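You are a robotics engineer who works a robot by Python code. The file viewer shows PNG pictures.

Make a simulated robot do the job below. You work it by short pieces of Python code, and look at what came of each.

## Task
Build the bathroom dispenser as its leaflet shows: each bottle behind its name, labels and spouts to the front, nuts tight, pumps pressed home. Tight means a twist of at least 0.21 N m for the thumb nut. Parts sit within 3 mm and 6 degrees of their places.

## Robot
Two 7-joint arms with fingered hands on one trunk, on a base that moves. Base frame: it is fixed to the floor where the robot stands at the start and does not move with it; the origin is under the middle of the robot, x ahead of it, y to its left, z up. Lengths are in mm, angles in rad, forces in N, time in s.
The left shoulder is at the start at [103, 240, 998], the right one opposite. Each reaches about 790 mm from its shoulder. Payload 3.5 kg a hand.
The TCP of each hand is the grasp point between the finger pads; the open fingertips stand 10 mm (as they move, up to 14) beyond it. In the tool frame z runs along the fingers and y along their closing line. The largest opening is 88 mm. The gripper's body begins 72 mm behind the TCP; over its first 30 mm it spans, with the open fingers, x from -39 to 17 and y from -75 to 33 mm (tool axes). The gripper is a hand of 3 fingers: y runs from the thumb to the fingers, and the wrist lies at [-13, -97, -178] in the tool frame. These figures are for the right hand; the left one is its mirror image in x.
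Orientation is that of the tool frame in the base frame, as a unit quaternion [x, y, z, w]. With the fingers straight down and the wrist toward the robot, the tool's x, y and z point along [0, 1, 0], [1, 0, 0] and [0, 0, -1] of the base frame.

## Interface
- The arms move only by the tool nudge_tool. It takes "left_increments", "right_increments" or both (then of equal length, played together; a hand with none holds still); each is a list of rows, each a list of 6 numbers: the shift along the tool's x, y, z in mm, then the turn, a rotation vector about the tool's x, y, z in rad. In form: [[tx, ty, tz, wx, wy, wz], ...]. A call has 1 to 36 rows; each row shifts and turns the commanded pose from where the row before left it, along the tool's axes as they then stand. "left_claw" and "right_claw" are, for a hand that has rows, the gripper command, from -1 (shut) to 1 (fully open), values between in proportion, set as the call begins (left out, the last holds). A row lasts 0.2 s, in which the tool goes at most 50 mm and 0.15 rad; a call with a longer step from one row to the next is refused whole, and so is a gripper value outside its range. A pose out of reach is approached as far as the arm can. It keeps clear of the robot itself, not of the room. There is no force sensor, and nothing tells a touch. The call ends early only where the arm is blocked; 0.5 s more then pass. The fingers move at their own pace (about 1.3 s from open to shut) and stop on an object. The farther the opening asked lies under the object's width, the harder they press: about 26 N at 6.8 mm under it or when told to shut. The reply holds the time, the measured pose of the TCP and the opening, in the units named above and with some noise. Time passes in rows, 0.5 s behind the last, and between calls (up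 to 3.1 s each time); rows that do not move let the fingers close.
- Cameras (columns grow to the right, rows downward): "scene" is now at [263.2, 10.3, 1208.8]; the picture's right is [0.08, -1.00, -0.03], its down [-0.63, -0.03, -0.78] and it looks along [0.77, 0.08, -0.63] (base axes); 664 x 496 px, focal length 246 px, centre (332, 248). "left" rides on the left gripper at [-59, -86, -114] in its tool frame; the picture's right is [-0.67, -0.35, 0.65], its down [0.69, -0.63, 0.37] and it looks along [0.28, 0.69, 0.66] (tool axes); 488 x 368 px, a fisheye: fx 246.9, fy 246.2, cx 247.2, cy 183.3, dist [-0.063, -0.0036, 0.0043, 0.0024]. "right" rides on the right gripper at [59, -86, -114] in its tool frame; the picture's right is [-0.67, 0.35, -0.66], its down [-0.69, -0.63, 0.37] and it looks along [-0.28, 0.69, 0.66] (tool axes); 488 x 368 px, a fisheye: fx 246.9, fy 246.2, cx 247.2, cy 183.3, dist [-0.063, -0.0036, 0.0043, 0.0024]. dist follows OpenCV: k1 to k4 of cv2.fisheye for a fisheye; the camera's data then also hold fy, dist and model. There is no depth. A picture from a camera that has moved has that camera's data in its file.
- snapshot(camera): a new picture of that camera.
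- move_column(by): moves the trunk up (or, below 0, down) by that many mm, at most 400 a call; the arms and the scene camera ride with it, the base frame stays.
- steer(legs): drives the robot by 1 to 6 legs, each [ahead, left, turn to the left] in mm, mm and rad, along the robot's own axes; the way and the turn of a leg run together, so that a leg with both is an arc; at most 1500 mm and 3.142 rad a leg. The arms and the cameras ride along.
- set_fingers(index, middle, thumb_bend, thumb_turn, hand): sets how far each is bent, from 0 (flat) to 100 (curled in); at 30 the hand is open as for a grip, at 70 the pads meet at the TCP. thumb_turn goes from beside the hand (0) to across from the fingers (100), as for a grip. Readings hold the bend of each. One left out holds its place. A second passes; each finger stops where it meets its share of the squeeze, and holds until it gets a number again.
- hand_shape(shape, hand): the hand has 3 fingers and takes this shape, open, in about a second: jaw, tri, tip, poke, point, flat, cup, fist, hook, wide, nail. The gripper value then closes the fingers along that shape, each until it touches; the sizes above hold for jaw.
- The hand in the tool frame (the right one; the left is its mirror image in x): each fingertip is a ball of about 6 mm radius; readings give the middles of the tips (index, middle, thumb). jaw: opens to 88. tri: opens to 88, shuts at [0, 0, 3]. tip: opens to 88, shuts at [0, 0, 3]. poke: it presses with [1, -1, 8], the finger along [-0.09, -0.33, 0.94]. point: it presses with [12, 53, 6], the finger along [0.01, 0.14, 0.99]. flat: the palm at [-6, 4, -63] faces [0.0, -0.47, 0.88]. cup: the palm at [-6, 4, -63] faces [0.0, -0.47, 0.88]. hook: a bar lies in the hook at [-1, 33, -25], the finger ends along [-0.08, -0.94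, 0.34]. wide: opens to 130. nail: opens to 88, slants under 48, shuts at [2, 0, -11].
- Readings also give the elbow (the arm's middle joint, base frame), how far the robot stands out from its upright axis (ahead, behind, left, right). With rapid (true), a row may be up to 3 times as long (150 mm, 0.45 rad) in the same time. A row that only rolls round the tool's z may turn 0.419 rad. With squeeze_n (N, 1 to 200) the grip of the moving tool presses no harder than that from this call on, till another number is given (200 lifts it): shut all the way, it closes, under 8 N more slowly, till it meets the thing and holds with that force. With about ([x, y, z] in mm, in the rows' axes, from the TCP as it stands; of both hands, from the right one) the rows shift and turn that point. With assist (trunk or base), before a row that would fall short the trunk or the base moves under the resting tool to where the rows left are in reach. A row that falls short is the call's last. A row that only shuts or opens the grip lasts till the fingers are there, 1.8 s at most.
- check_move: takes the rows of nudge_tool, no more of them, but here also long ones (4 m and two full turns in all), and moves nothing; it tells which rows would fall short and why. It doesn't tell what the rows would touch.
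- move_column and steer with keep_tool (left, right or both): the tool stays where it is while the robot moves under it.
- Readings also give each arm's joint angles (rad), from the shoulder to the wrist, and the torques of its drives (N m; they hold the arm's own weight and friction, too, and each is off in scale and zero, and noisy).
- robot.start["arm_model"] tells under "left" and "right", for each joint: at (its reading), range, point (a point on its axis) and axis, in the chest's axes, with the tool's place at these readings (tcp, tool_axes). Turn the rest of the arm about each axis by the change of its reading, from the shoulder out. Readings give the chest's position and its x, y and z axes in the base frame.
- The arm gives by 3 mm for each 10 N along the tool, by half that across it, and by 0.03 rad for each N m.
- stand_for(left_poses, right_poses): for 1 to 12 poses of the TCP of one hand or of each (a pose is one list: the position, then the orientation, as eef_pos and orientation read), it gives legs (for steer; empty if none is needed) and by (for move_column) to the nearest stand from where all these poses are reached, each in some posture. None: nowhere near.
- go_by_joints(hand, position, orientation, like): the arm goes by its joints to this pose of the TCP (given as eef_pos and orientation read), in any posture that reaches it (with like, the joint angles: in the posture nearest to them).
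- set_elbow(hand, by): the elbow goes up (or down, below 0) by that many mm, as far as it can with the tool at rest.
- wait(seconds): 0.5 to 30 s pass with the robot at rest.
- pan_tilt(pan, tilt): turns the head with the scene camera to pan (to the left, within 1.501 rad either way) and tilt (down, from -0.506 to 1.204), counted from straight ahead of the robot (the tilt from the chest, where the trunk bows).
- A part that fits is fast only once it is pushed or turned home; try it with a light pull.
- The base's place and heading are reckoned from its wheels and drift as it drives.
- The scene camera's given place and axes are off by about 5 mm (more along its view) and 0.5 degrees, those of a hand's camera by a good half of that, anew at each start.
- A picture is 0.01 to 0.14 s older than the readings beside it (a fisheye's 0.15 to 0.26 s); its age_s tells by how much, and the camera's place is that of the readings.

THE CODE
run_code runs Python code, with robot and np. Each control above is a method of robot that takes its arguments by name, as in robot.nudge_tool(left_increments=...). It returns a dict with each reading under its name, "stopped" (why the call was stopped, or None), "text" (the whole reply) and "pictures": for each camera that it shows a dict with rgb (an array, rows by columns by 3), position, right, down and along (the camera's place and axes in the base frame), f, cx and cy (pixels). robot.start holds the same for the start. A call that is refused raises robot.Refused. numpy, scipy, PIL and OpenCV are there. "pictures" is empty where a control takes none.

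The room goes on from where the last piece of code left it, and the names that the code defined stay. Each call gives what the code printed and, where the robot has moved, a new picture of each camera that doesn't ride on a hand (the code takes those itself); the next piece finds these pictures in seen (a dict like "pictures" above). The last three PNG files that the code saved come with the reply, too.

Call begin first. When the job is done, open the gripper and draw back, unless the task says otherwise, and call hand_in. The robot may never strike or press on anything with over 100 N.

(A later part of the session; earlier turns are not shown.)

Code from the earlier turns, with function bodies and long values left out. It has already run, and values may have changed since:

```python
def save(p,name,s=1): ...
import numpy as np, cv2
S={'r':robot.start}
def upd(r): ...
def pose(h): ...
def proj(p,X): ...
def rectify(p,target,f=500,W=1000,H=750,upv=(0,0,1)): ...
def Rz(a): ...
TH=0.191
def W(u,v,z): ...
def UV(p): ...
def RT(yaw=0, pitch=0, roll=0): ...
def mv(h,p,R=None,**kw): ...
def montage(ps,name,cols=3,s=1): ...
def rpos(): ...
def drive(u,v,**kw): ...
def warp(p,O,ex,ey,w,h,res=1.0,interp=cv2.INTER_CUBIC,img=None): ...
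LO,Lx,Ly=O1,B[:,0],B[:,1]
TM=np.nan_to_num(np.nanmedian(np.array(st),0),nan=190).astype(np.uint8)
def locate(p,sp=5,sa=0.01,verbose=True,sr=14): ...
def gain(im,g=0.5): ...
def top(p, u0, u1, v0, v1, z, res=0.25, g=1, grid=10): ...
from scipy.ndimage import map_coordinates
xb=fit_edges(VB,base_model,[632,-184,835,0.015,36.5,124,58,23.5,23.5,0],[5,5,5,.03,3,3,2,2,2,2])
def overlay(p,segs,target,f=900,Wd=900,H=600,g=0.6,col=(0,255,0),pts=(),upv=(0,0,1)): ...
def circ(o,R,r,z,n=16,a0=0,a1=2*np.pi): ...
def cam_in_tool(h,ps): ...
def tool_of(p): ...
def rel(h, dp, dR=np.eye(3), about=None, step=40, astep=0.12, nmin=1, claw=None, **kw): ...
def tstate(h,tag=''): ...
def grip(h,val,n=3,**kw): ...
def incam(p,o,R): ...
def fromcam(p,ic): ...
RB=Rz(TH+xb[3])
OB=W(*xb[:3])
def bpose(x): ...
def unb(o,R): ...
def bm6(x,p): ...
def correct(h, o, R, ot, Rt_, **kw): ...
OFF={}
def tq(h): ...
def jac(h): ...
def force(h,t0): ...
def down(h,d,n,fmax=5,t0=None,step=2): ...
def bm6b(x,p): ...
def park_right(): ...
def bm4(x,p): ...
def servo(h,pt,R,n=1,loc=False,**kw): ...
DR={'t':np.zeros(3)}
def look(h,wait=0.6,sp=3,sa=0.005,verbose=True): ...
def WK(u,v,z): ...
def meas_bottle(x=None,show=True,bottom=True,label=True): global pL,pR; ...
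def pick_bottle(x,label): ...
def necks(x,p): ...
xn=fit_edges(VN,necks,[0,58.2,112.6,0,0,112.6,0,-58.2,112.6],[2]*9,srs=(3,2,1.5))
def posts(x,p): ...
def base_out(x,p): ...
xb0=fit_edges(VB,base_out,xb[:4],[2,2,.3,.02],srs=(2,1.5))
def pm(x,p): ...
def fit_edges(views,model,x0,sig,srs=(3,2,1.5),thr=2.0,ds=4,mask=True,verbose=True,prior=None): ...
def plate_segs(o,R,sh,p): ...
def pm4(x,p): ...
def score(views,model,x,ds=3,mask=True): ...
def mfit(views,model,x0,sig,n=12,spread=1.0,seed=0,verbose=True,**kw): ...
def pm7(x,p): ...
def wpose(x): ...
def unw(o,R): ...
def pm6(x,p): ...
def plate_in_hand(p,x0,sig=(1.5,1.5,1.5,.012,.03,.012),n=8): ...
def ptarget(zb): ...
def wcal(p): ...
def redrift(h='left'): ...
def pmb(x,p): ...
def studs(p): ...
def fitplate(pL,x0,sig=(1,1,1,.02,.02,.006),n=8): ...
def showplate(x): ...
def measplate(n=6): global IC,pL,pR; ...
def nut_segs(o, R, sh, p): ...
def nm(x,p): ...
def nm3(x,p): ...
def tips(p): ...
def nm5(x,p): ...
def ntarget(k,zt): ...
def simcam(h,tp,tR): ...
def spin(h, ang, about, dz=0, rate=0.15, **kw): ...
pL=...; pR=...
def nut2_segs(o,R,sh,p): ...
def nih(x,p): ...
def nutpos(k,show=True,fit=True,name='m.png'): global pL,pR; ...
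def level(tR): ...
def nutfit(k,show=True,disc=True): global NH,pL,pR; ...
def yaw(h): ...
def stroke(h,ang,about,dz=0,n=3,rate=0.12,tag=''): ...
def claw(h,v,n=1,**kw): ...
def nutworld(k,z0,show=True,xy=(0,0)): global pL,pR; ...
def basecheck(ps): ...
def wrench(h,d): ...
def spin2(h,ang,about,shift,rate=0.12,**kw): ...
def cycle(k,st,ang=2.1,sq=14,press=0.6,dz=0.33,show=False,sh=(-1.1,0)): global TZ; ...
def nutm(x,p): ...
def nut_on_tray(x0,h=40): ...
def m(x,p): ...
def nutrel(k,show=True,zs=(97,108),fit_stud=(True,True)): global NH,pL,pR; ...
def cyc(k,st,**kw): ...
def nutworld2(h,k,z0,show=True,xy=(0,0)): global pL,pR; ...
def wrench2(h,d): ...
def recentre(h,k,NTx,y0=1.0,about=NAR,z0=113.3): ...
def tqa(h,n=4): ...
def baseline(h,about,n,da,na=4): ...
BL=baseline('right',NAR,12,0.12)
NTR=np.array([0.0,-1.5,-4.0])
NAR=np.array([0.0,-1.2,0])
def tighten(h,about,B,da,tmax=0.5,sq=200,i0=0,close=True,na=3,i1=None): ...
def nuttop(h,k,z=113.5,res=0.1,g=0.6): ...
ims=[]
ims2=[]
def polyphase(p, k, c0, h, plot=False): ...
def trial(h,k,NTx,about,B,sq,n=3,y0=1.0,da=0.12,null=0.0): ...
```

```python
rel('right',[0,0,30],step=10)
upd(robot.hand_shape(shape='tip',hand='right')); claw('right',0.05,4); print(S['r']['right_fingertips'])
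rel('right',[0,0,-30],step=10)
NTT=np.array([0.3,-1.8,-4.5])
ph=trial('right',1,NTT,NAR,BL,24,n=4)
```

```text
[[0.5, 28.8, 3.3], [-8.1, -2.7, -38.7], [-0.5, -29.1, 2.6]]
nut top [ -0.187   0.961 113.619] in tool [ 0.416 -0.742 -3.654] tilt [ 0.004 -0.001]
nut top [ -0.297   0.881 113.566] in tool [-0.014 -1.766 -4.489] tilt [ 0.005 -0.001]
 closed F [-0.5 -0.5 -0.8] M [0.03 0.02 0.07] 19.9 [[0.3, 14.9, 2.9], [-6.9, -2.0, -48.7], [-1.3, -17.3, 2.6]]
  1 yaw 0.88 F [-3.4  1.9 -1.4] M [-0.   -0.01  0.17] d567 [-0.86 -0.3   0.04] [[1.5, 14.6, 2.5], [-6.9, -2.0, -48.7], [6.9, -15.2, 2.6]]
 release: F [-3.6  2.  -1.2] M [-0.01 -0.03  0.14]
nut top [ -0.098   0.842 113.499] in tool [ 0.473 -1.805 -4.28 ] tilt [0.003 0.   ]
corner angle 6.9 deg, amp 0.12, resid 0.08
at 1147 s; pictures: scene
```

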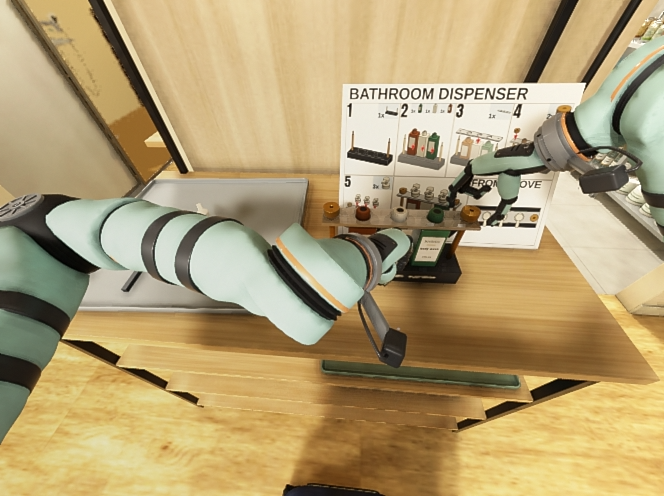

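```python
NTT=np.array([2.8,-1.8,-4.5]); NAT=np.array([2.5,-1.2,0])
ph=trial('right',1,NTT,NAT,BL,24,n=4)
```

```text
nut top [ -0.284   1.    113.584] in tool [-0.238 -1.473 -4.075] tilt [-0.003 -0.002]
nut top [ -0.122   0.958 113.445] in tool [ 1.951 -1.654 -4.294] tilt [-0.002 -0.002]
nut top [ -0.169   0.857 113.462] in tool [ 2.486 -1.286 -4.029] tilt [-0.003 -0.002]
 closed F [ 4.1 -1.2 -0.2] M [-0.01  0.   -0.04] 16.0 [[0.0, 14.0, 3.4], [-7.4, -1.2, -49.0], [0.3, -17.3, 1.0]]
  1 yaw 0.87 F [ 3.4 -1.7  0.3] M [0.   0.03 0.04] d567 [0.68 0.35 0.11] [[0.0, 14.0, 3.4], [-7.1, -1.6, -49.4], [-1.2, -16.2, 2.2]]
  2 yaw 0.75 F [ 4.4 -3.   0.3] M [0.   0.02 0.11] d567 [0.97 0.61 0.22] [[0.0, 14.0, 3.4], [-7.1, -1.6, -49.4], [-0.9, -15.5, 2.2]]
  3 yaw 0.64 F [ 6.5 -4.7 -1.7] M [ 0.  -0.   0.2] d567 [1.43 1.06 0.37] [[0.1, 14.4, 3.0], [-7.1, -1.6, -49.4], [-1.1, -16.7, 1.5]]
  4 yaw 0.52 F [ 3.9 -8.4 -1. ] M [0.01 0.   0.26] d567 [1.41 1.64 0.49] [[0.1, 12.7, 3.1], [-7.1, -1.6, -49.4], [-1.1, -16.7, 1.5]]
 release: F [ 3.8 -8.6 -0.7] M [0.03 0.01 0.27]
nut top [  0.123   0.472 113.478] in tool [ 2.814 -2.303 -3.566] tilt [ 0.002 -0.001]
corner angle 0.6 deg, amp 0.17, resid 0.10
at 1172 s; pictures: scene
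```

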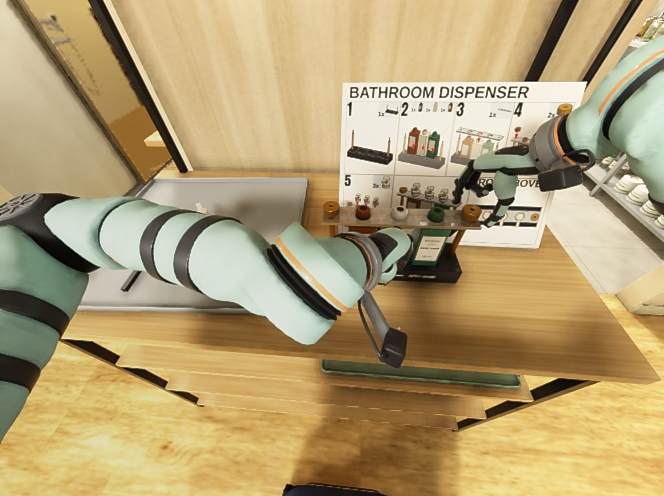

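```python
def trial(h,k,NTx,about,B,sq,n=3,y0=1.0,da=0.12,null=0.0,fmax=12,mmax=0.42):
    recentre(h,k,NTx,y0=y0,about=about); b0=tqa(h,4)
    claw(h,-1,3,squeeze_n=sq); F,M=wrench2(h,tqa(h,3)-b0); print(' closed F',F.round(1),'M',M.round(2),S['r'][h+'_finger_gap'],S['r'][h+'_fingertips'])
    th0=np.array(S['r'][h+'_fingertips']); Ms=[]
    if np.linalg.norm(F)<9:
        for i in range(1,n+1):
            spin2(h,da,about,W(*np.clip(np.r_[F[:2]*null,0],-0.6,0.6)),rate=0.06); t1=tqa(h,4); F,M=wrench2(h,t1-B[i]); r=S['r']; Ms.append(M[2])
            print(' ',i,'yaw %.2f'%yaw(h),'Ftool',(pose(h)[1].T@W(*F)).round(1),'M',M.round(2),'d567',(t1-B[i])[4:].round(2),r[h+'_fingertips'])
            if np.abs(np.array(r[h+'_fingertips'])-th0)[:,0].max()>4.5 or np.linalg.norm(F)>fmax or M[2]>mmax: break
    else: t1=tqa(h,2)
    claw(h,0.15,3); F,M=wrench2(h,t1-tqa(h,5)); print(' release: F',F.round(1),'M',M.round(2))
    st=nutworld2(h,k,113.5,show=False); return polyphase(pR if h=='right' else pL,k,st[0],h)
ph=trial('right',1,NTT,NAT,BL,200,n=7,null=0.05)
```

```text
nut top [ -0.259   0.86  113.601] in tool [ 3.092 -2.366 -4.691] tilt [ 0.002 -0.   ]
 closed F [-0.6  1.8 -0.9] M [-0.01  0.01  0.04] 16.6 [[0.4, 14.3, 2.3], [-6.8, -2.3, -49.3], [-1.0, -18.1, 2.4]]
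  1 yaw 0.88 Ftool [-7.8  1.   0.1] M [-0.01  0.03  0.03] d567 [1.5  0.87 0.23] [[0.4, 14.3, 2.3], [-6.8, -2.3, -49.3], [-0.7, -16.4, 2.3]]
  2 yaw 0.76 Ftool [-5.8  1.1  0.2] M [0.01 0.02 0.06] d567 [1.11 0.7  0.2 ] [[-0.6, 13.8, 3.0], [-6.8, -2.3, -49.3], [-0.8, -15.8, 2.4]]
  3 yaw 0.64 Ftool [-7.5  2.1  1.5] M [ 0.01 -0.01  0.13] d567 [1.43 1.05 0.31] [[-0.6, 13.8, 3.0], [-6.8, -2.3, -49.3], [-1.0, -16.3, 1.2]]
  4 yaw 0.52 Ftool [-8.5  2.6  0.4] M [-0.02  0.01  0.2 ] d567 [1.6  1.26 0.4 ] [[-0.6, 13.8, 3.0], [-6.8, -2.3, -49.3], [-2.9, -15.1, 1.0]]
  5 yaw 0.40 Ftool [-7.5  5.8  0. ] M [-0.02  0.03 -0.01] d567 [1.81 1.08 0.16] [[1.8, -1.7, 2.5], [-6.8, -2.3, -49.3], [-4.5, 4.2, -3.1]]
  6 yaw 0.28 Ftool [-4.   6.8  1.1] M [0.03 0.05 0.02] d567 [1.28 0.56 0.05] [[4.7, -9.3, -2.5], [-7.4, -0.2, -48.5], [-4.3, 10.7, -4.9]]
  7 yaw 0.16 Ftool [-4.7  7.   0.5] M [-0.    0.02  0.02] d567 [1.5  0.88 0.09] [[4.7, -9.3, -2.5], [-7.4, -0.2, -48.5], [-4.3, 10.7, -4.9]]
 release: F [ 7.8 -3.4 -0.2] M [0.01 0.02 0.03]
nut top [  1.027   0.225 112.185] in tool [ 4.054 -3.055 -1.978] tilt [-0.001  0.   ]
corner angle 23.6 deg, amp 0.45, resid 0.62
at 1201 s; pictures: scene
```

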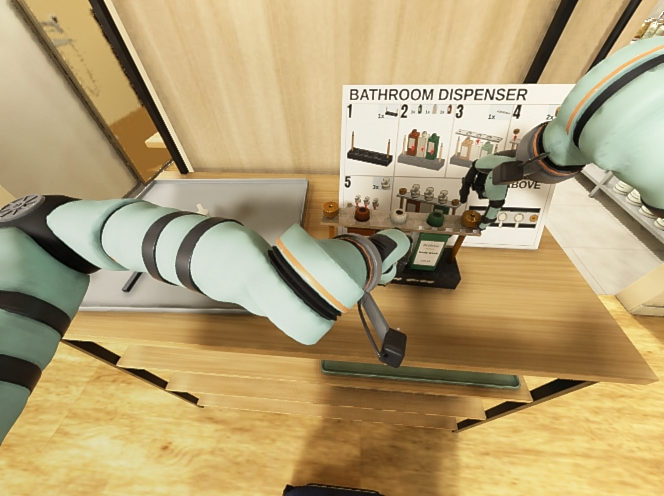

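```python
for j in range(2):
    spin2('right',-0.3,NAT,np.zeros(3))
    st=nutworld2('right',1,113.5,show=True); polyphase(pR,1,st[0],'right')
pL['low']=True; basecheck([pR,pL]); print(S['r']['chest position'],rpos())
```

```text
nut top [  1.316  -0.4   112.122] in tool [ 3.935 -2.456 -2.312] tilt [-0.002  0.003]
corner angle 21.6 deg, amp 0.48, resid 0.47
nut top [ -0.906  -1.341 112.374] in tool [ 4.925 -4.384 -3.349] tilt [ 0.001 -0.004]
corner angle 30.0 deg, amp 0.42, resid 0.60
fit [ 628.376 -182.196  836.827   -0.046] n 184 med px 0.14
[149.9, -88.2, 1010.0] (np.float64(58.244104197151216), np.float64(-115.96596192966015), 0.0030000000000000027)
at 1204 s; pictures: scene, m.png
```

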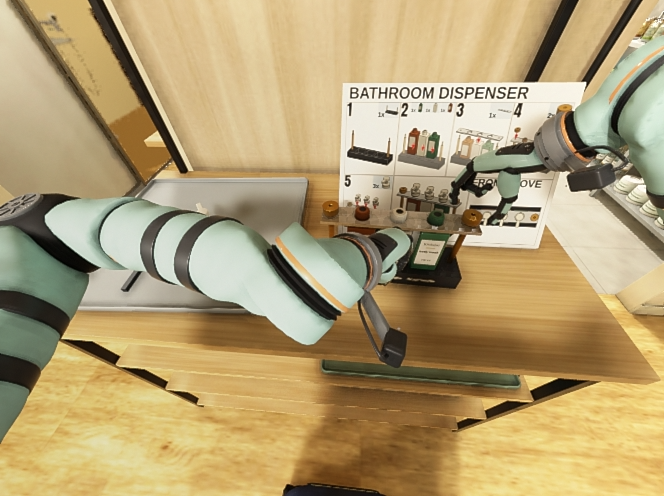

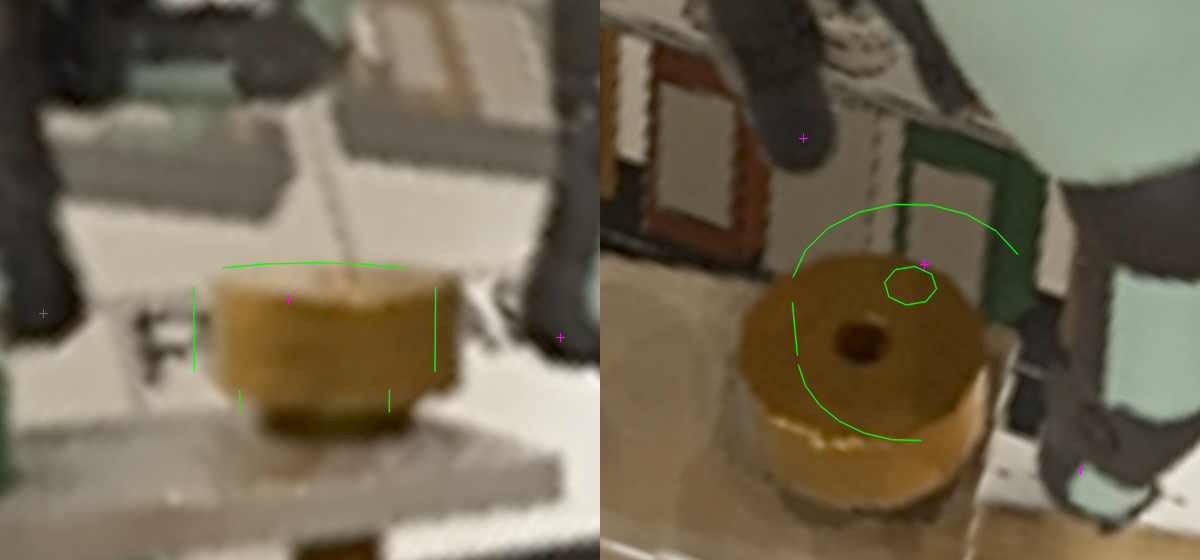

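```python
rel('right',[0,0,50],step=12)
V=[]
pl=look('left'); pl['low']=True; V.append(pl)
V.append(look('right'))
mv('right',WK(570,-270,1000),RT(0.3)); p=look('right'); p['low']=True; V.append(p)
xbn=fit_edges(V,base_out,[628.4,-182.2,836.8,-0.046],[2,2,.3,.02],srs=(3,2,1.5))
XB_ORIG=xb.copy()
def setbase(xn_):
    global xb,OB,RB,xb0
    xb0=np.array(xn_); xb=XB_ORIG.copy(); xb[:2]=xn_[:2]+np.array([0.6,0.1]); xb[3]=xn_[3]+0.0005; OB=W(*xb[:3]); RB=Rz(TH+xb[3])
setbase(xbn)
def allsegs(p): 
    s=base_out(xb0,p)
    for k in (0,1): s+=circ(ntarget(k,113.4),RB,13.8,0,12)+circ(ntarget(k,113.4),RB,3,0,8)
    for k in range(3): s+=circ(OB+RB@np.array([xn[3*k],xn[3*k+1],0]),RB,5.73,xn[3*k+2],12)
    return s
save(overlay(V[2],allsegs(V[2]),OB+[0,0,60],f=900,Wd=1300,H=800,g=0.7),'a.png')
save(overlay(V[1],allsegs(V[1]),OB+[0,0,60],f=800,Wd=1300,H=800,g=0.7),'b.png')
```

```text
loc left 305 n 92 med px 0.04 dpos(uv) [ 0.401 -1.939 -0.009] drot(uv) mrad [-2.313 -0.659  0.341]
loc right 306 n 127 med px 0.10 dpos(uv) [ 0.046 -0.683 -1.062] drot(uv) mrad [-0.482  0.212 -0.828]
right t 1207.7 pos [ 610.9 -154.7  998.7] q [0.516, 0.857, 0.003, 0.001] gap 52.1 stopped None
loc right 307 n 109 med px 0.06 dpos(uv) [ 0.169 -0.697  0.558] drot(uv) mrad [-0.153  3.754 -0.238]
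fit [ 628.149 -182.275  836.967   -0.048] n 329 med px 0.19
at 1208 s; pictures: scene, a.png, b.png
```

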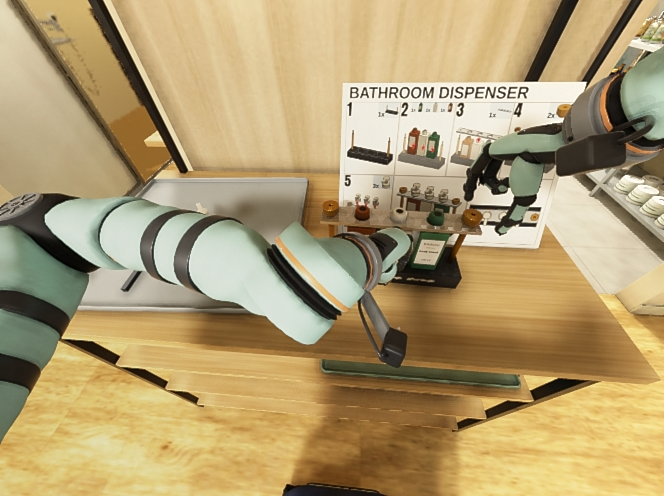

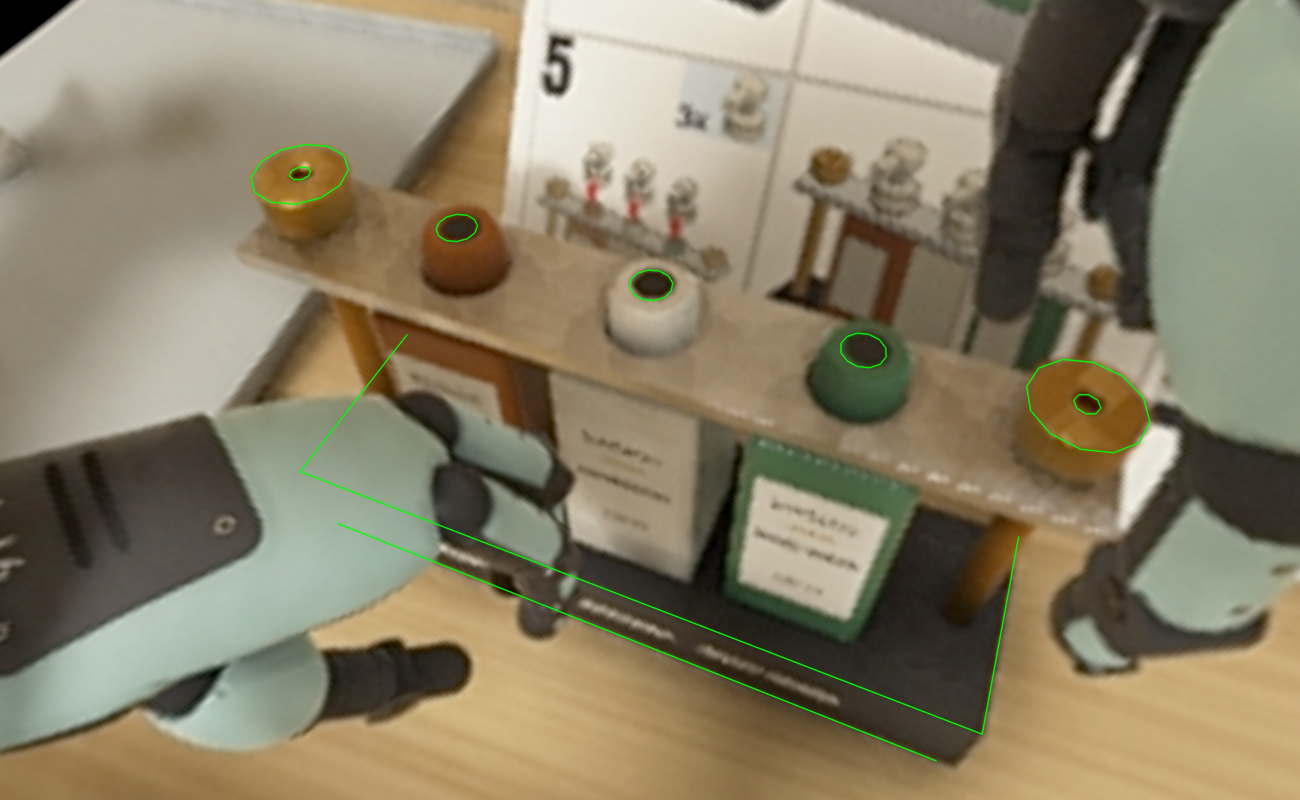

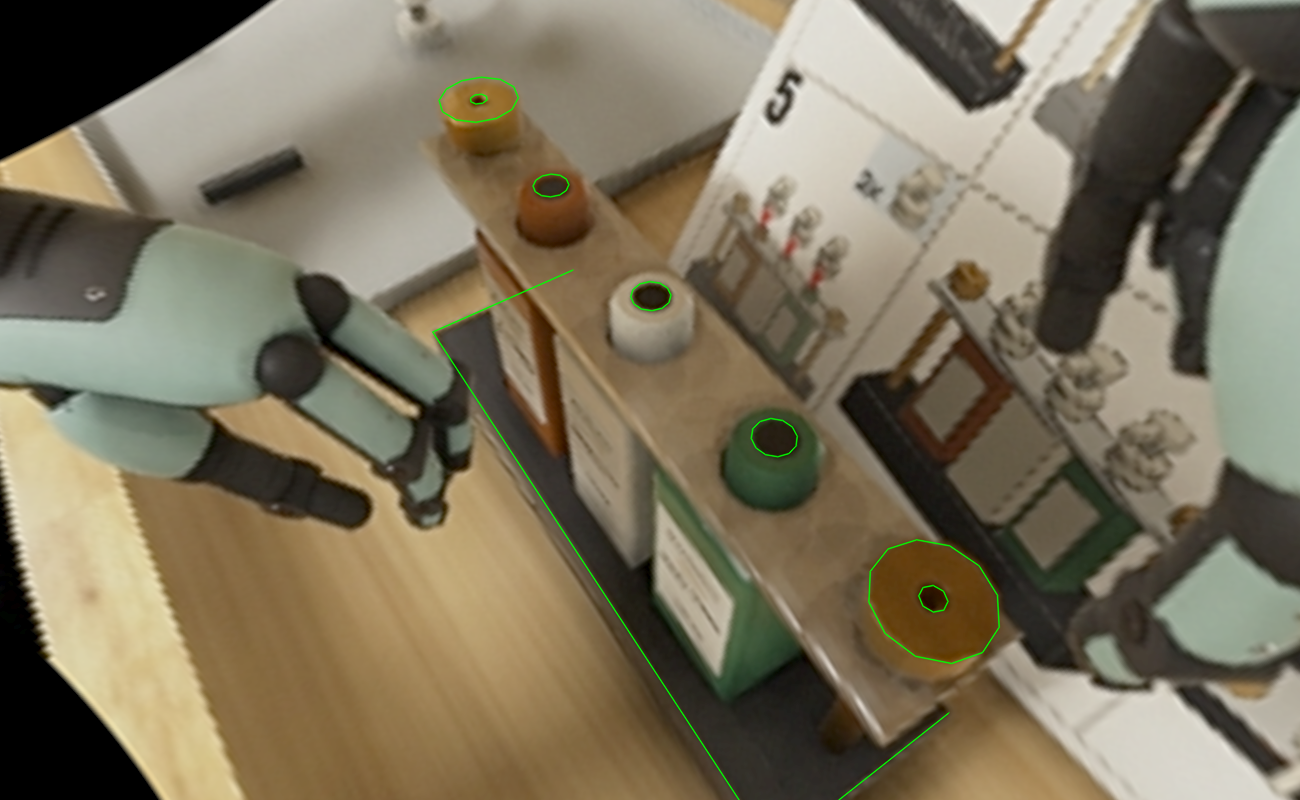

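```python
upd(robot.hand_shape(shape='tri',hand='right')); claw('right',0.05,4)
mv('right',ntarget(1,160)-DR['t'],RT(0.52))
NT3=np.array([2.0,-1.8,-4.5]); NA3=np.array([2.0,-1.2,0])
p=look('right'); tp,tR=tool_of(p); rel('right',ntarget(1,128)-(tp+tR@NT3),level(tR),step=10)
st=nutworld2('right',1,113.5); xN,o,tp,tR=st; polyphase(pR,1,xN,'right')
rel('right',o-(tp+tR@NT3),step=4)
st=nutworld2('right',1,113.5); polyphase(pR,1,st[0],'right')
BL2=baseline('right',NA3,7,0.1,na=5)
ph=trial('right',1,NT3,NA3,BL2,24,n=7,y0=0.52,da=0.1,null=0.0,fmax=11,mmax=0.36)
```

```text
right t 1211.8 pos [ 667.7 -166.3 1000.1] q [0.416, 0.909, 0.0, 0.0] gap 46.1 stopped None
loc right 308 n 128 med px 0.08 dpos(uv) [-0.491 -1.522 -0.201] drot(uv) mrad [0.72  0.428 1.142]
nut top [  0.425  -0.055 113.264] in tool [ 1.602 -1.901  9.913] tilt [-0.002  0.001]
corner angle 30.0 deg, amp 0.11, resid 0.17
nut top [  0.022   0.39  113.514] in tool [ 2.955 -1.093 -5.217] tilt [-0.001  0.001]
corner angle 0.3 deg, amp 0.15, resid 0.12
nut top [  0.009   0.313 113.459] in tool [ 3.218 -1.387 -5.169] tilt [-0.005  0.004]
nut top [  0.042   0.279 113.453] in tool [ 2.071 -2.069 -5.08 ] tilt [-0.005  0.004]
 closed F [-1.  -0.2 -0.7] M [ 0.03  0.   -0.01] 16.9 [[8.0, 13.6, 3.3], [-9.1, 13.5, 3.2], [1.3, -18.0, 2.3]]
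  1 yaw 0.42 Ftool [ 3.4 -3.   1.9] M [ 0.01 -0.01 -0.  ] d567 [-0.95 -0.42 -0.06] [[8.0, 13.6, 3.3], [-8.6, 12.8, 2.8], [-1.5, -18.4, 1.7]]
  2 yaw 0.32 Ftool [ 0.7 -0.5  1.1] M [-0.03 -0.01  0.03] d567 [-0.22 -0.05  0.03] [[7.1, 13.8, 2.5], [-7.7, 11.5, 3.0], [-0.8, -18.1, 2.0]]
  3 yaw 0.22 Ftool [-1.2 -0.8  0.5] M [0.01 0.02 0.12] d567 [-0.07  0.22  0.13] [[7.1, 13.8, 2.5], [-7.6, 11.0, 3.1], [-1.0, -16.8, 2.2]]
  4 yaw 0.13 Ftool [-2.9 -0.7  0.7] M [0.02 0.01 0.18] d567 [0.08 0.49 0.23] [[5.8, 14.5, 3.2], [-6.4, 11.3, 2.6], [-2.1, -17.2, 2.5]]
  5 yaw 0.03 Ftool [-4.2  1.6 -0.5] M [-0.01 -0.    0.23] d567 [0.6  0.82 0.29] [[5.1, 14.4, 2.8], [-6.7, 12.5, 2.6], [-1.6, -17.5, 1.8]]
  6 yaw -0.07 Ftool [-3.9 -0.3  0.2] M [ 0.   -0.    0.29] d567 [0.09 0.65 0.35] [[5.1, 14.4, 2.8], [-7.2, 11.6, 3.4], [-1.6, -17.5, 1.8]]
  7 yaw -0.17 Ftool [-3.3  0.3  0.1] M [ 0.   -0.02  0.31] d567 [0.13 0.55 0.34] [[5.1, 14.4, 2.8], [-7.2, 11.6, 3.4], [-1.6, -17.5, 1.8]]
 release: F [-0.4 -3.3 -0.1] M [-0.01 -0.02  0.29]
nut top [  0.642  -0.094 113.582] in tool [ 2.023 -1.009 -4.353] tilt [-0.002  0.004]
corner angle 16.3 deg, amp 0.20, resid 0.09
at 1267 s; pictures: scene, m.png
```

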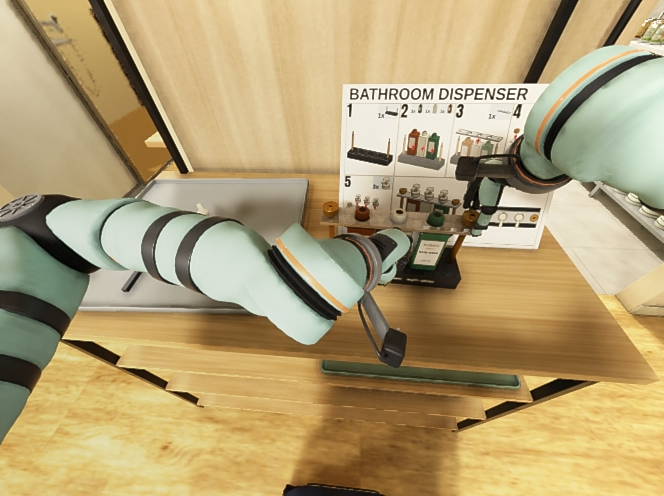

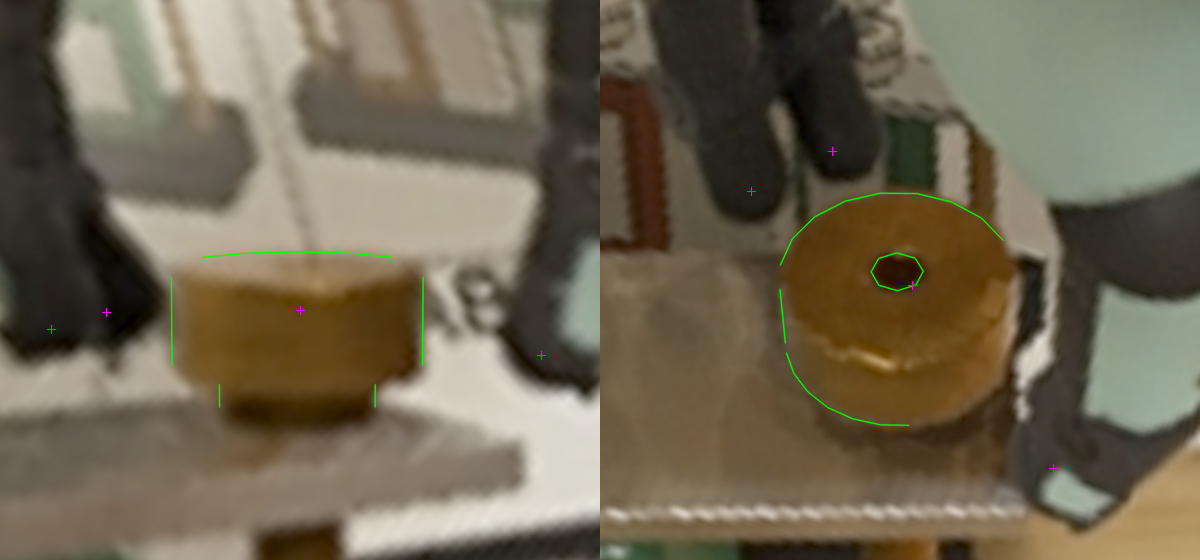

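```python
import inspect
print(UV(pose('right')[0]),UV(pose('left')[0]),rpos())
rel('right',[0,0,30],step=8); rel('right',[0,0,50],step=20)
rel('left',W(-25,0,25),step=15)
print(UV(pose('right')[0]),UV(pose('left')[0]))
pR=look('right');pL=look('left')
montage([pL,pR],'m.png',2)
```

```text
[ 626.708 -292.29   945.1  ] [ 542.299 -166.784  905.4  ] (np.float64(58.244104197151216), np.float64(-115.96596192966015), 0.0030000000000000027)
[ 626.397 -289.684 1025.4  ] [ 516.843 -166.75   929.   ]
loc right 319 n 161 med px 0.10 dpos(uv) [ 0.438  1.189 -0.476] drot(uv) mrad [-1.469  2.06  -1.326]
loc left 320 n 96 med px 0.05 dpos(uv) [-0.124 -1.717  1.093] drot(uv) mrad [0.856 1.314 1.103]
at 1272 s; pictures: scene, m.png
```

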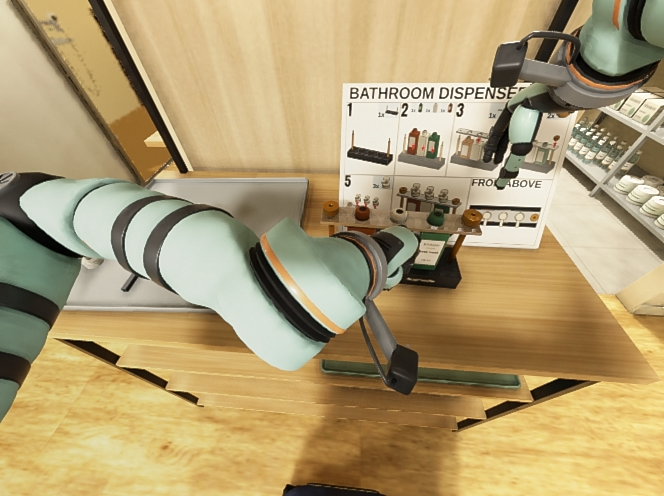

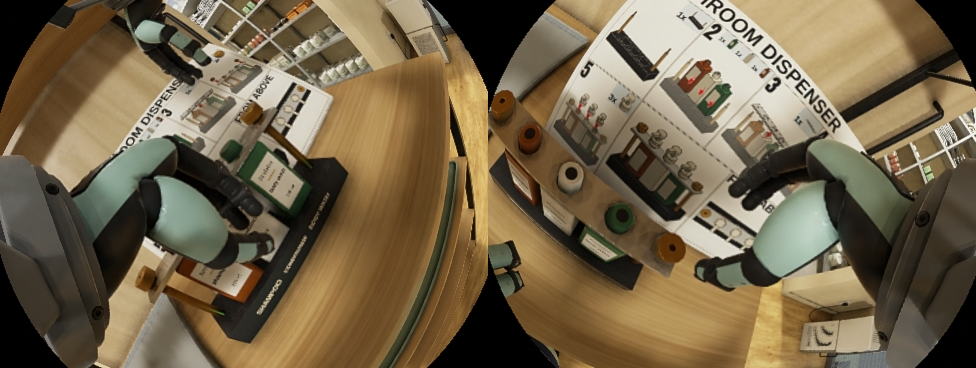

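```python
pL['low']=True
x_=basecheck([pL,pR]); print(xb0)
montage([overlay(q,base_out(x_,q),OB,f=700,Wd=700,H=500) for q in (pL,pR)],'m.png',2)
drive(58,95)
q1=redrift('right'); q2=redrift('left')
```

```text
fit [ 627.392 -182.2    837.319   -0.048] n 199 med px 0.21
[ 628.149 -182.275  836.967   -0.048]
robot [ 55.411 100.101   0.001] None
loc right 321 n 67 med px 0.06 dpos(uv) [-1.628  1.449 -0.349] drot(uv) mrad [-0.913  0.066 -2.9  ]
drift [-3.013 -1.499  0.014] -0.0019079229769220834
loc left 322 n 114 med px 0.06 dpos(uv) [ 0.979 -0.38   0.551] drot(uv) mrad [ 0.432 -0.895  0.847]
drift [-1.902 -1.556  0.565] -0.001060466107290555
at 1276 s; pictures: scene, m.png
```

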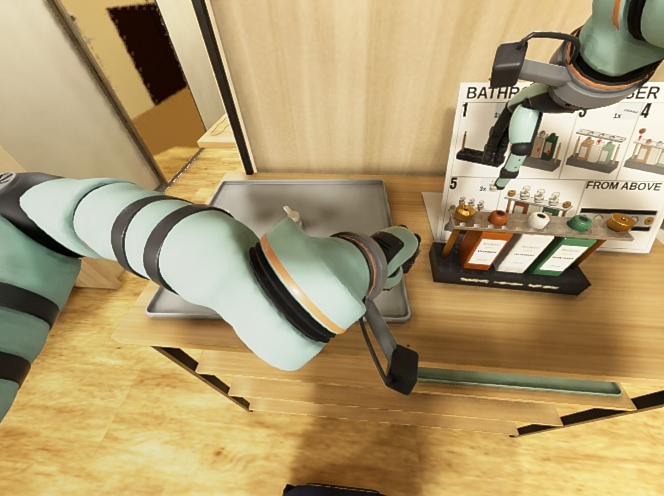

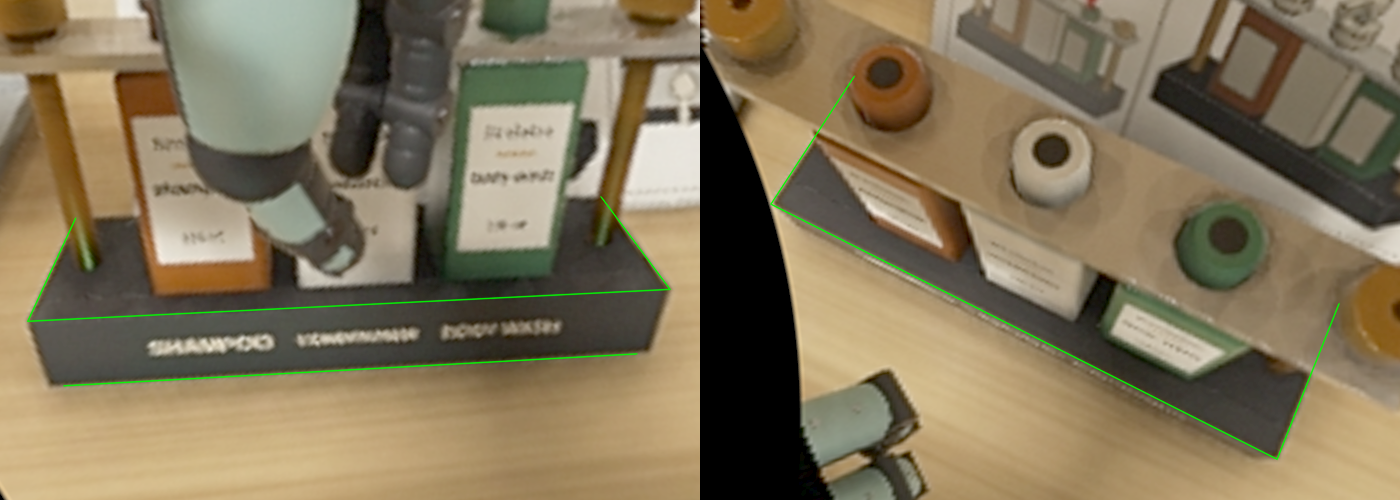

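```python
setbase((np.array(xb0)+x_)/2)
print(NT3,NA3, OFF)
n0=UV(ntarget(0,113.4)); print(n0)
mv('left',WK(n0[0]-87,n0[1]+127,905),RT(-0.6,0.35))
Rr=RT(0.52,0)
tgt=WK(*n0)-Rr@np.array(NT3)
mv('right',tgt+[0,0,40],Rr)
xN,o,tp,tR=nutworld2('right',0,113.4)
```

```text
[ 2.  -1.8 -4.5] [ 2.  -1.2  0. ] {}
[633.778 -71.269 950.077]
left t 1276.6 pos [526.7 161.2 904.3] q [0.823, 0.541, 0.095, 0.146] gap 13.1 stopped None
right t 1278.2 pos [641.3  51.2 986.3] q [0.415, 0.91, -0.002, 0.0] gap 49.2 stopped None
nut top [  0.539  -0.853 112.981] in tool [ 2.646 -3.117 35.729] tilt [-0.009 -0.005]
at 1279 s; pictures: scene, m.png
```

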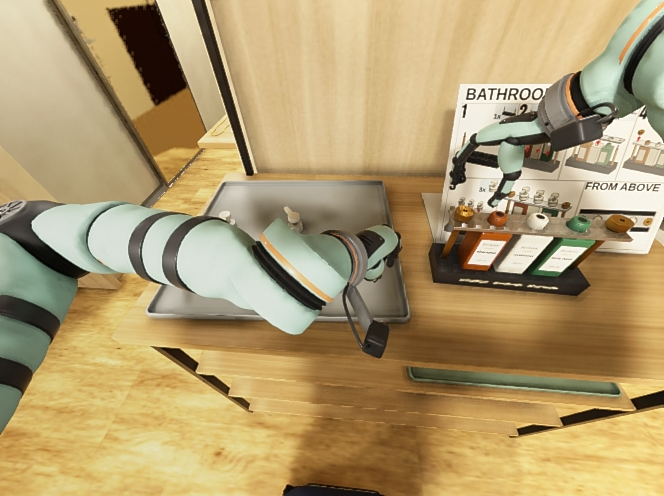

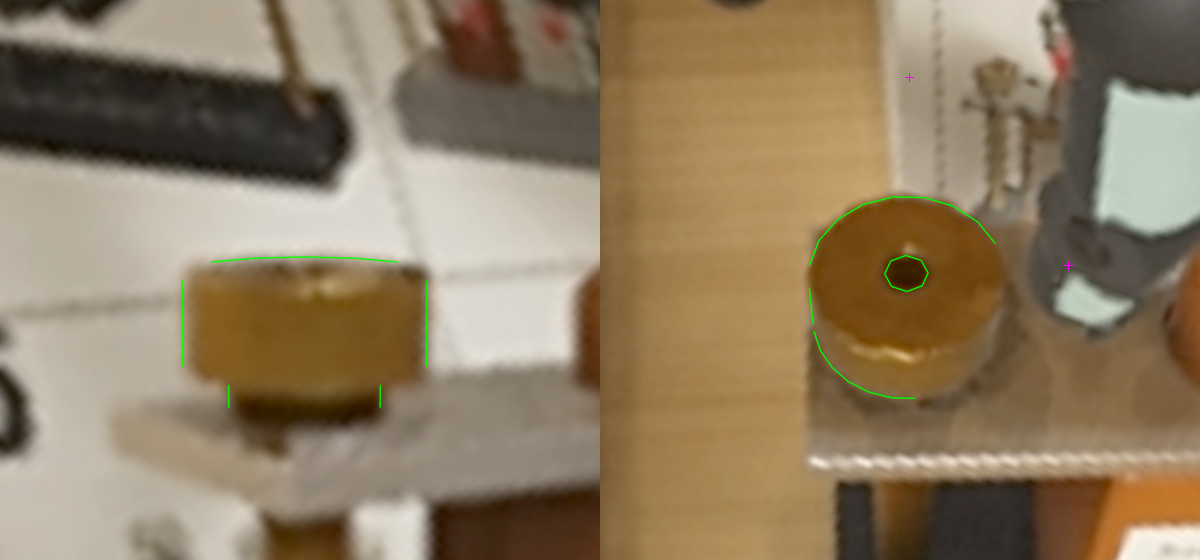

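```python
e=o-(tp+tR@NT3); print(UV(e))
rel('right',[e[0],e[1],-20],level(tR),step=8)
ok=down('right',5,4,fmax=4,step=3)
recentre('right',0,NT3,y0=0.52,about=NA3)
xN,o,tp,tR=nutworld2('right',0,113.4)
print(polyphase(pR,0,xN,'right'))
print(S['r']['right_joint angles'])
```

```text
[ -1.838  -0.276 -40.213]
cmd 5.0 pos [636.916 -69.883 960.2  ] lag -2.3 F [ 0.4 -0.2 -0. ] gap 49.2
cmd 10.0 pos [638.274 -70.757 955.3  ] lag -2.2 F [-0.6 -0.8  1. ] gap 49.2
cmd 15.0 pos [638.17  -69.719 950.8  ] lag -1.7 F [ 0.7 -0.5  0.7] gap 49.2
cmd 20.0 pos [636.957 -70.197 946.   ] lag -1.5 F [-0.1 -0.9  0.2] gap 49.2
nut top [  0.029  -0.767 113.343] in tool [ 1.487 -1.061 -5.277] tilt [0.001 0.007]
nut top [  0.216  -0.719 113.239] in tool [ 1.684 -1.069 -4.537] tilt [0.001 0.007]
nut top [  0.192  -0.725 113.278] in tool [ 1.678 -1.077 -4.572] tilt [0.001 0.007]
corner angle 0.4 deg, amp 0.12, resid 0.10
0.41494716189408004
[1.344, 0.976, -0.358, 1.906, 1.869, -2.023, 1.117]
at 1287 s; pictures: scene, m.png
```

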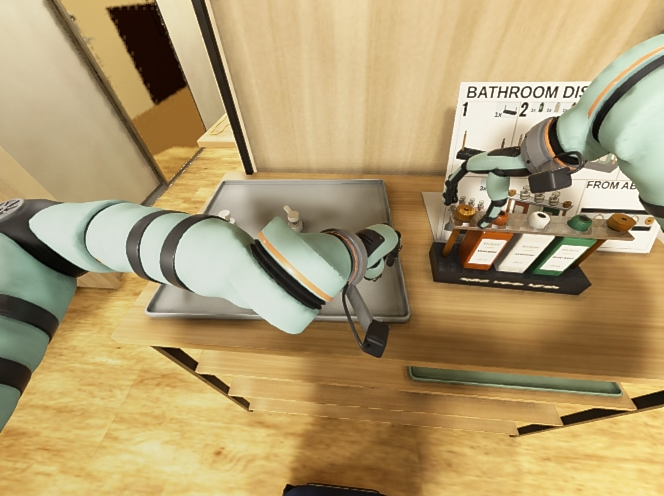

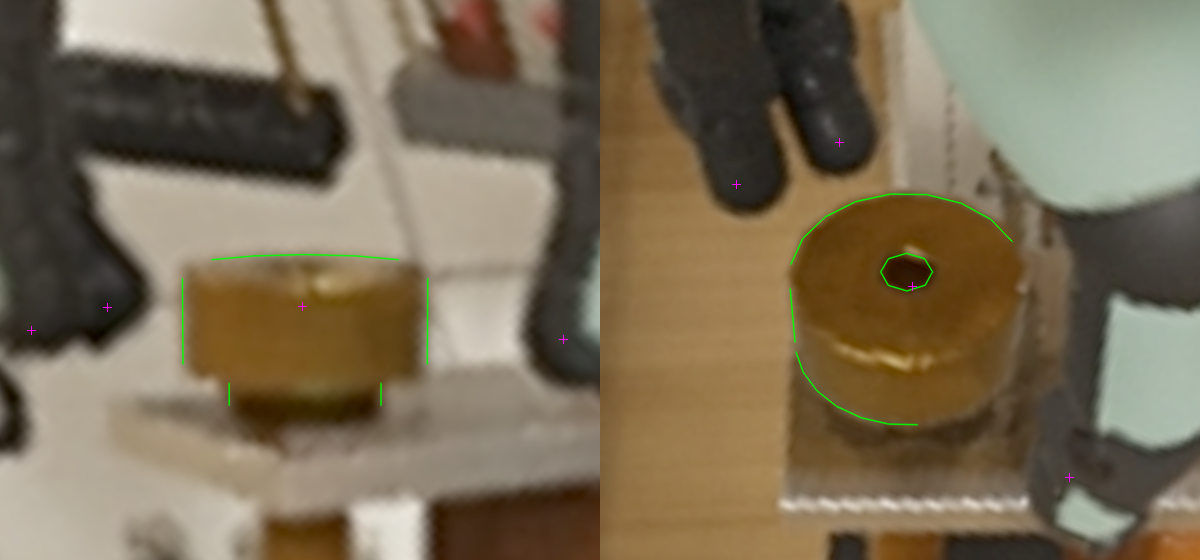

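```python
BL0=baseline('right',NA3,7,0.1,na=5)
print(yaw('right'),S['r']['right_joint angles'])
ph=trial('right',0,NT3,NA3,BL0,24,n=7,y0=0.52,da=0.1,null=0.0,fmax=10,mmax=0.34)
```

```text
-0.17968870430025022 [1.609, 1.066, -0.759, 1.977, 1.871, -2.265, 2.084]
nut top [  0.121  -0.818 113.316] in tool [ 2.481 -1.385 -4.642] tilt [0.008 0.006]
 closed F [ 2.1 -0.7 -0.2] M [ 0.   -0.01 -0.04] 15.3 [[7.1, 15.3, 3.9], [-7.8, 12.0, 2.9], [0.1, -16.5, 2.6]]
  1 yaw 0.43 Ftool [0.9 1.4 0.5] M [-0.02  0.01  0.04] d567 [-0.06 -0.19 -0.01] [[4.4, 14.0, 2.8], [-7.8, 11.3, 2.4], [-1.0, -17.0, 2.1]]
  2 yaw 0.33 Ftool [2.  3.6 0.4] M [0.01 0.   0.24] d567 [-0.04 -0.5   0.09] [[4.4, 14.0, 2.8], [-7.8, 11.3, 2.4], [-2.5, -18.0, 1.7]]
  3 yaw 0.23 Ftool [0.9 2.5 0.5] M [0.01 0.04 0.31] d567 [-0.04 -0.24  0.18] [[1.4, 13.5, 4.4], [-7.3, 11.2, 4.7], [-0.9, -18.2, 2.1]]
 release: F [ 2.3  1.6 -0.6] M [0.01 0.03 0.29]
nut top [ -0.24   -0.811 113.461] in tool [ 2.401 -1.854 -4.805] tilt [0.007 0.007]
corner angle 27.2 deg, amp 0.13, resid 0.11
at 1328 s; pictures: scene
```

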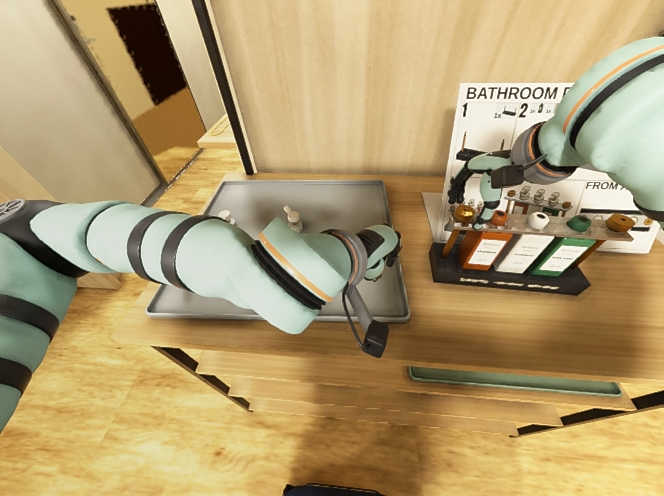

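```python
ph=trial('right',0,NT3,NA3,BL0,24,n=7,y0=0.52,da=0.1,null=0.0,fmax=10,mmax=0.33)
```

```text
nut top [ -0.098  -0.7   113.359] in tool [ 2.962 -1.945 -3.787] tilt [0.007 0.005]
nut top [ -0.176  -0.716 113.353] in tool [ 2.19  -2.093 -5.405] tilt [0.008 0.004]
nut top [ -0.172  -0.651 113.397] in tool [ 2.    -2.191 -3.962] tilt [0.007 0.005]
 closed F [ 0.4 -2.1 -0. ] M [-0.01  0.02 -0.05] 16.8 [[6.8, 15.3, 3.6], [-8.2, 11.5, 2.9], [0.7, -16.8, 2.2]]
  1 yaw 0.41 Ftool [-2.3  1.8 -1.9] M [ 0.   -0.02  0.01] d567 [0.67 0.26 0.05] [[7.6, 14.0, 4.0], [-8.3, 12.5, 3.0], [-1.8, -16.9, 2.1]]
  2 yaw 0.33 Ftool [-1.6  2.4  0.4] M [-0.02 -0.02  0.08] d567 [0.49 0.26 0.11] [[5.7, 13.8, 3.7], [-7.9, 12.8, 3.8], [-2.0, -18.5, 1.4]]
  3 yaw 0.22 Ftool [-1.5  3.5 -0.2] M [-0.01  0.01  0.24] d567 [0.55 0.23 0.2 ] [[6.9, 13.4, 3.9], [-7.9, 12.8, 3.8], [-2.0, -18.5, 1.4]]
  4 yaw 0.12 Ftool [-3.8  0.9 -0.1] M [-0.02 -0.02  0.27] d567 [0.47 0.72 0.32] [[6.8, 14.6, 2.7], [-7.7, 11.4, 2.9], [-0.1, -17.2, 1.0]]
  5 yaw 0.02 Ftool [-6.4  2.5 -2.1] M [0.01 0.01 0.36] d567 [1.   1.23 0.43] [[6.8, 14.6, 2.7], [-7.6, 12.2, 3.5], [-0.1, -17.2, 1.0]]
 release: F [ 2.8 -6.3  2. ] M [0.   0.01 0.34]
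nut top [ -0.254  -0.669 113.359] in tool [ 2.033 -1.73  -4.789] tilt [0.009 0.005]
corner angle 17.4 deg, amp 0.15, resid 0.11
at 1353 s; pictures: scene
```

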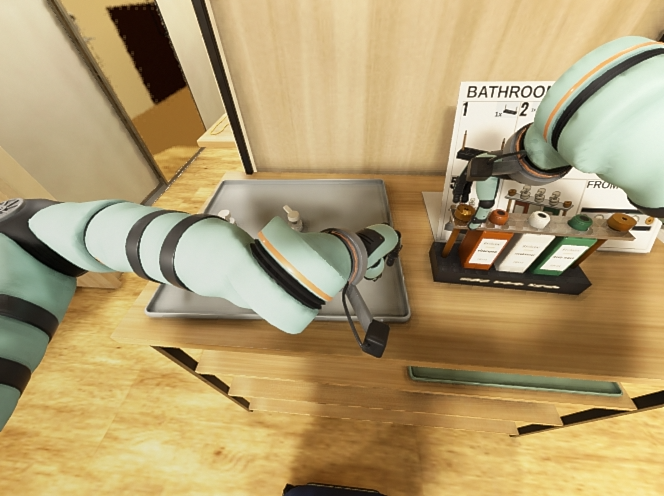

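```python
rel('right',[0,0,30],step=8); rel('right',[0,0,60],step=20)
pR=look('right'); pL=look('left'); pL['low']=True
x_=basecheck([pL,pR])
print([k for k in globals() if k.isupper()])
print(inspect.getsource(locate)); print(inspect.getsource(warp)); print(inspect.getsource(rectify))
```

```text
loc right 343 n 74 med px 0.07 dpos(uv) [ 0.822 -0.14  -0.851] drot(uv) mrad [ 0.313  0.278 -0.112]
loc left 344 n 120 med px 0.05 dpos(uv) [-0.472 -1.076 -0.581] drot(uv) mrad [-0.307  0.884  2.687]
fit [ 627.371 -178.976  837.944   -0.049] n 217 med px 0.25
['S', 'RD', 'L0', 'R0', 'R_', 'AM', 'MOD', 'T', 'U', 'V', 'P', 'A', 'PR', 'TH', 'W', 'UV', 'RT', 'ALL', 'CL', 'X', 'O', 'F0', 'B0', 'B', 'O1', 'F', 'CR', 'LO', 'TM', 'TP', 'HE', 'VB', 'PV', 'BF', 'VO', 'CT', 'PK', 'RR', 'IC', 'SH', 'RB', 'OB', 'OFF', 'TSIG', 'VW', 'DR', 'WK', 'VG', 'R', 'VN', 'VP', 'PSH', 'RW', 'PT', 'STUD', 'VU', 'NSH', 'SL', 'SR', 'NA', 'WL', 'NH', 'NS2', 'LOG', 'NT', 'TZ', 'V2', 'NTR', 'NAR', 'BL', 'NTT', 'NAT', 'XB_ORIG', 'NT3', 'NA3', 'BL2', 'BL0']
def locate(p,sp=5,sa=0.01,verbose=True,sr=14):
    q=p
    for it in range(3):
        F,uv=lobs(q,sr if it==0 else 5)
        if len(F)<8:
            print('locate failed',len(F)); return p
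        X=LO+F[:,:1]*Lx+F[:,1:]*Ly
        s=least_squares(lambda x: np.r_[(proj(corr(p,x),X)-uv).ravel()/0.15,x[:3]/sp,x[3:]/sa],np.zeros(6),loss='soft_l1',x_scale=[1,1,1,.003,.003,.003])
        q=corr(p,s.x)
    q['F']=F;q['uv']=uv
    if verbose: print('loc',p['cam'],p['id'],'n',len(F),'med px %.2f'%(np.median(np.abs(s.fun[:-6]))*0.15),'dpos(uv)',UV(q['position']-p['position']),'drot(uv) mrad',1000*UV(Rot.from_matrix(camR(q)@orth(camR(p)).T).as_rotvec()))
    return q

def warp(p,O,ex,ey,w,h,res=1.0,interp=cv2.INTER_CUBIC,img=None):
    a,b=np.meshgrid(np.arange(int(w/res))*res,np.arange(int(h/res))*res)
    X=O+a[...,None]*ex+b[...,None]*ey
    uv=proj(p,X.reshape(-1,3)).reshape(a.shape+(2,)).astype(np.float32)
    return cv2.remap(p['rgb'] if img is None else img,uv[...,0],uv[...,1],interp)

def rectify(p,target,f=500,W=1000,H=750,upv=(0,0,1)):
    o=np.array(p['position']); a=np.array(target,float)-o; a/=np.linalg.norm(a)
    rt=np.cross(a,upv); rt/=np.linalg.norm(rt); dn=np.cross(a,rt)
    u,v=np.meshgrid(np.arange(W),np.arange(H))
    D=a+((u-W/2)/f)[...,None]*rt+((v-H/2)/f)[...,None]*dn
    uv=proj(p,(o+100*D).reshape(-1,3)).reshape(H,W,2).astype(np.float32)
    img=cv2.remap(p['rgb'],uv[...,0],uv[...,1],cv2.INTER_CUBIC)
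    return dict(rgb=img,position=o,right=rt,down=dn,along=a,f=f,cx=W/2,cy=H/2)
at 1357 s; pictures: scene
```

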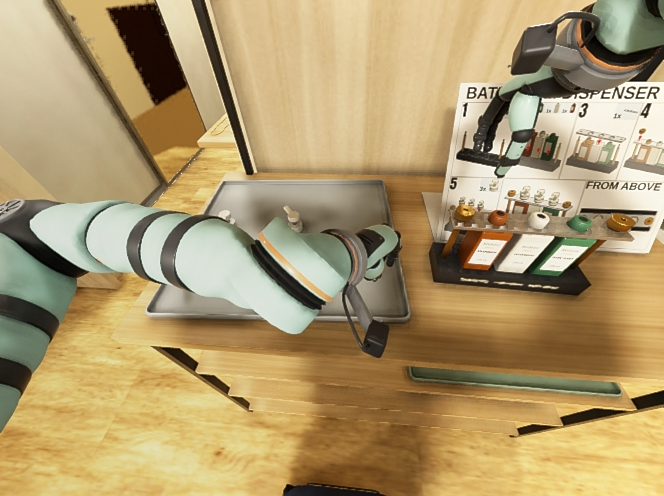

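```python
montage([overlay(q,base_out(x_,q),OB+[0,0,40],f=900,Wd=700,H=500) for q in (pL,pR)],'m.png',2)
print(LO,Lx,Ly, TM.shape if hasattr(TM,'shape') else type(TM))
im=warp(pR,LO,Lx,Ly,420,297,0.3)
save(dict(rgb=im),'l.png',1)
if hasattr(TM,'shape'):
    t=TM if TM.ndim==3 else np.dstack([TM]*3)
    t=np.clip(t/(t.max()/255),0,255).astype(np.uint8); save(dict(rgb=t),'tm.png',1)
```

```text
[ 855.588  105.341 1084.513] [ 0.184 -0.983  0.003] [-0.49  -0.095 -0.866] (340, 460, 3)
at 1357 s; pictures: m.png, l.png, tm.png
```

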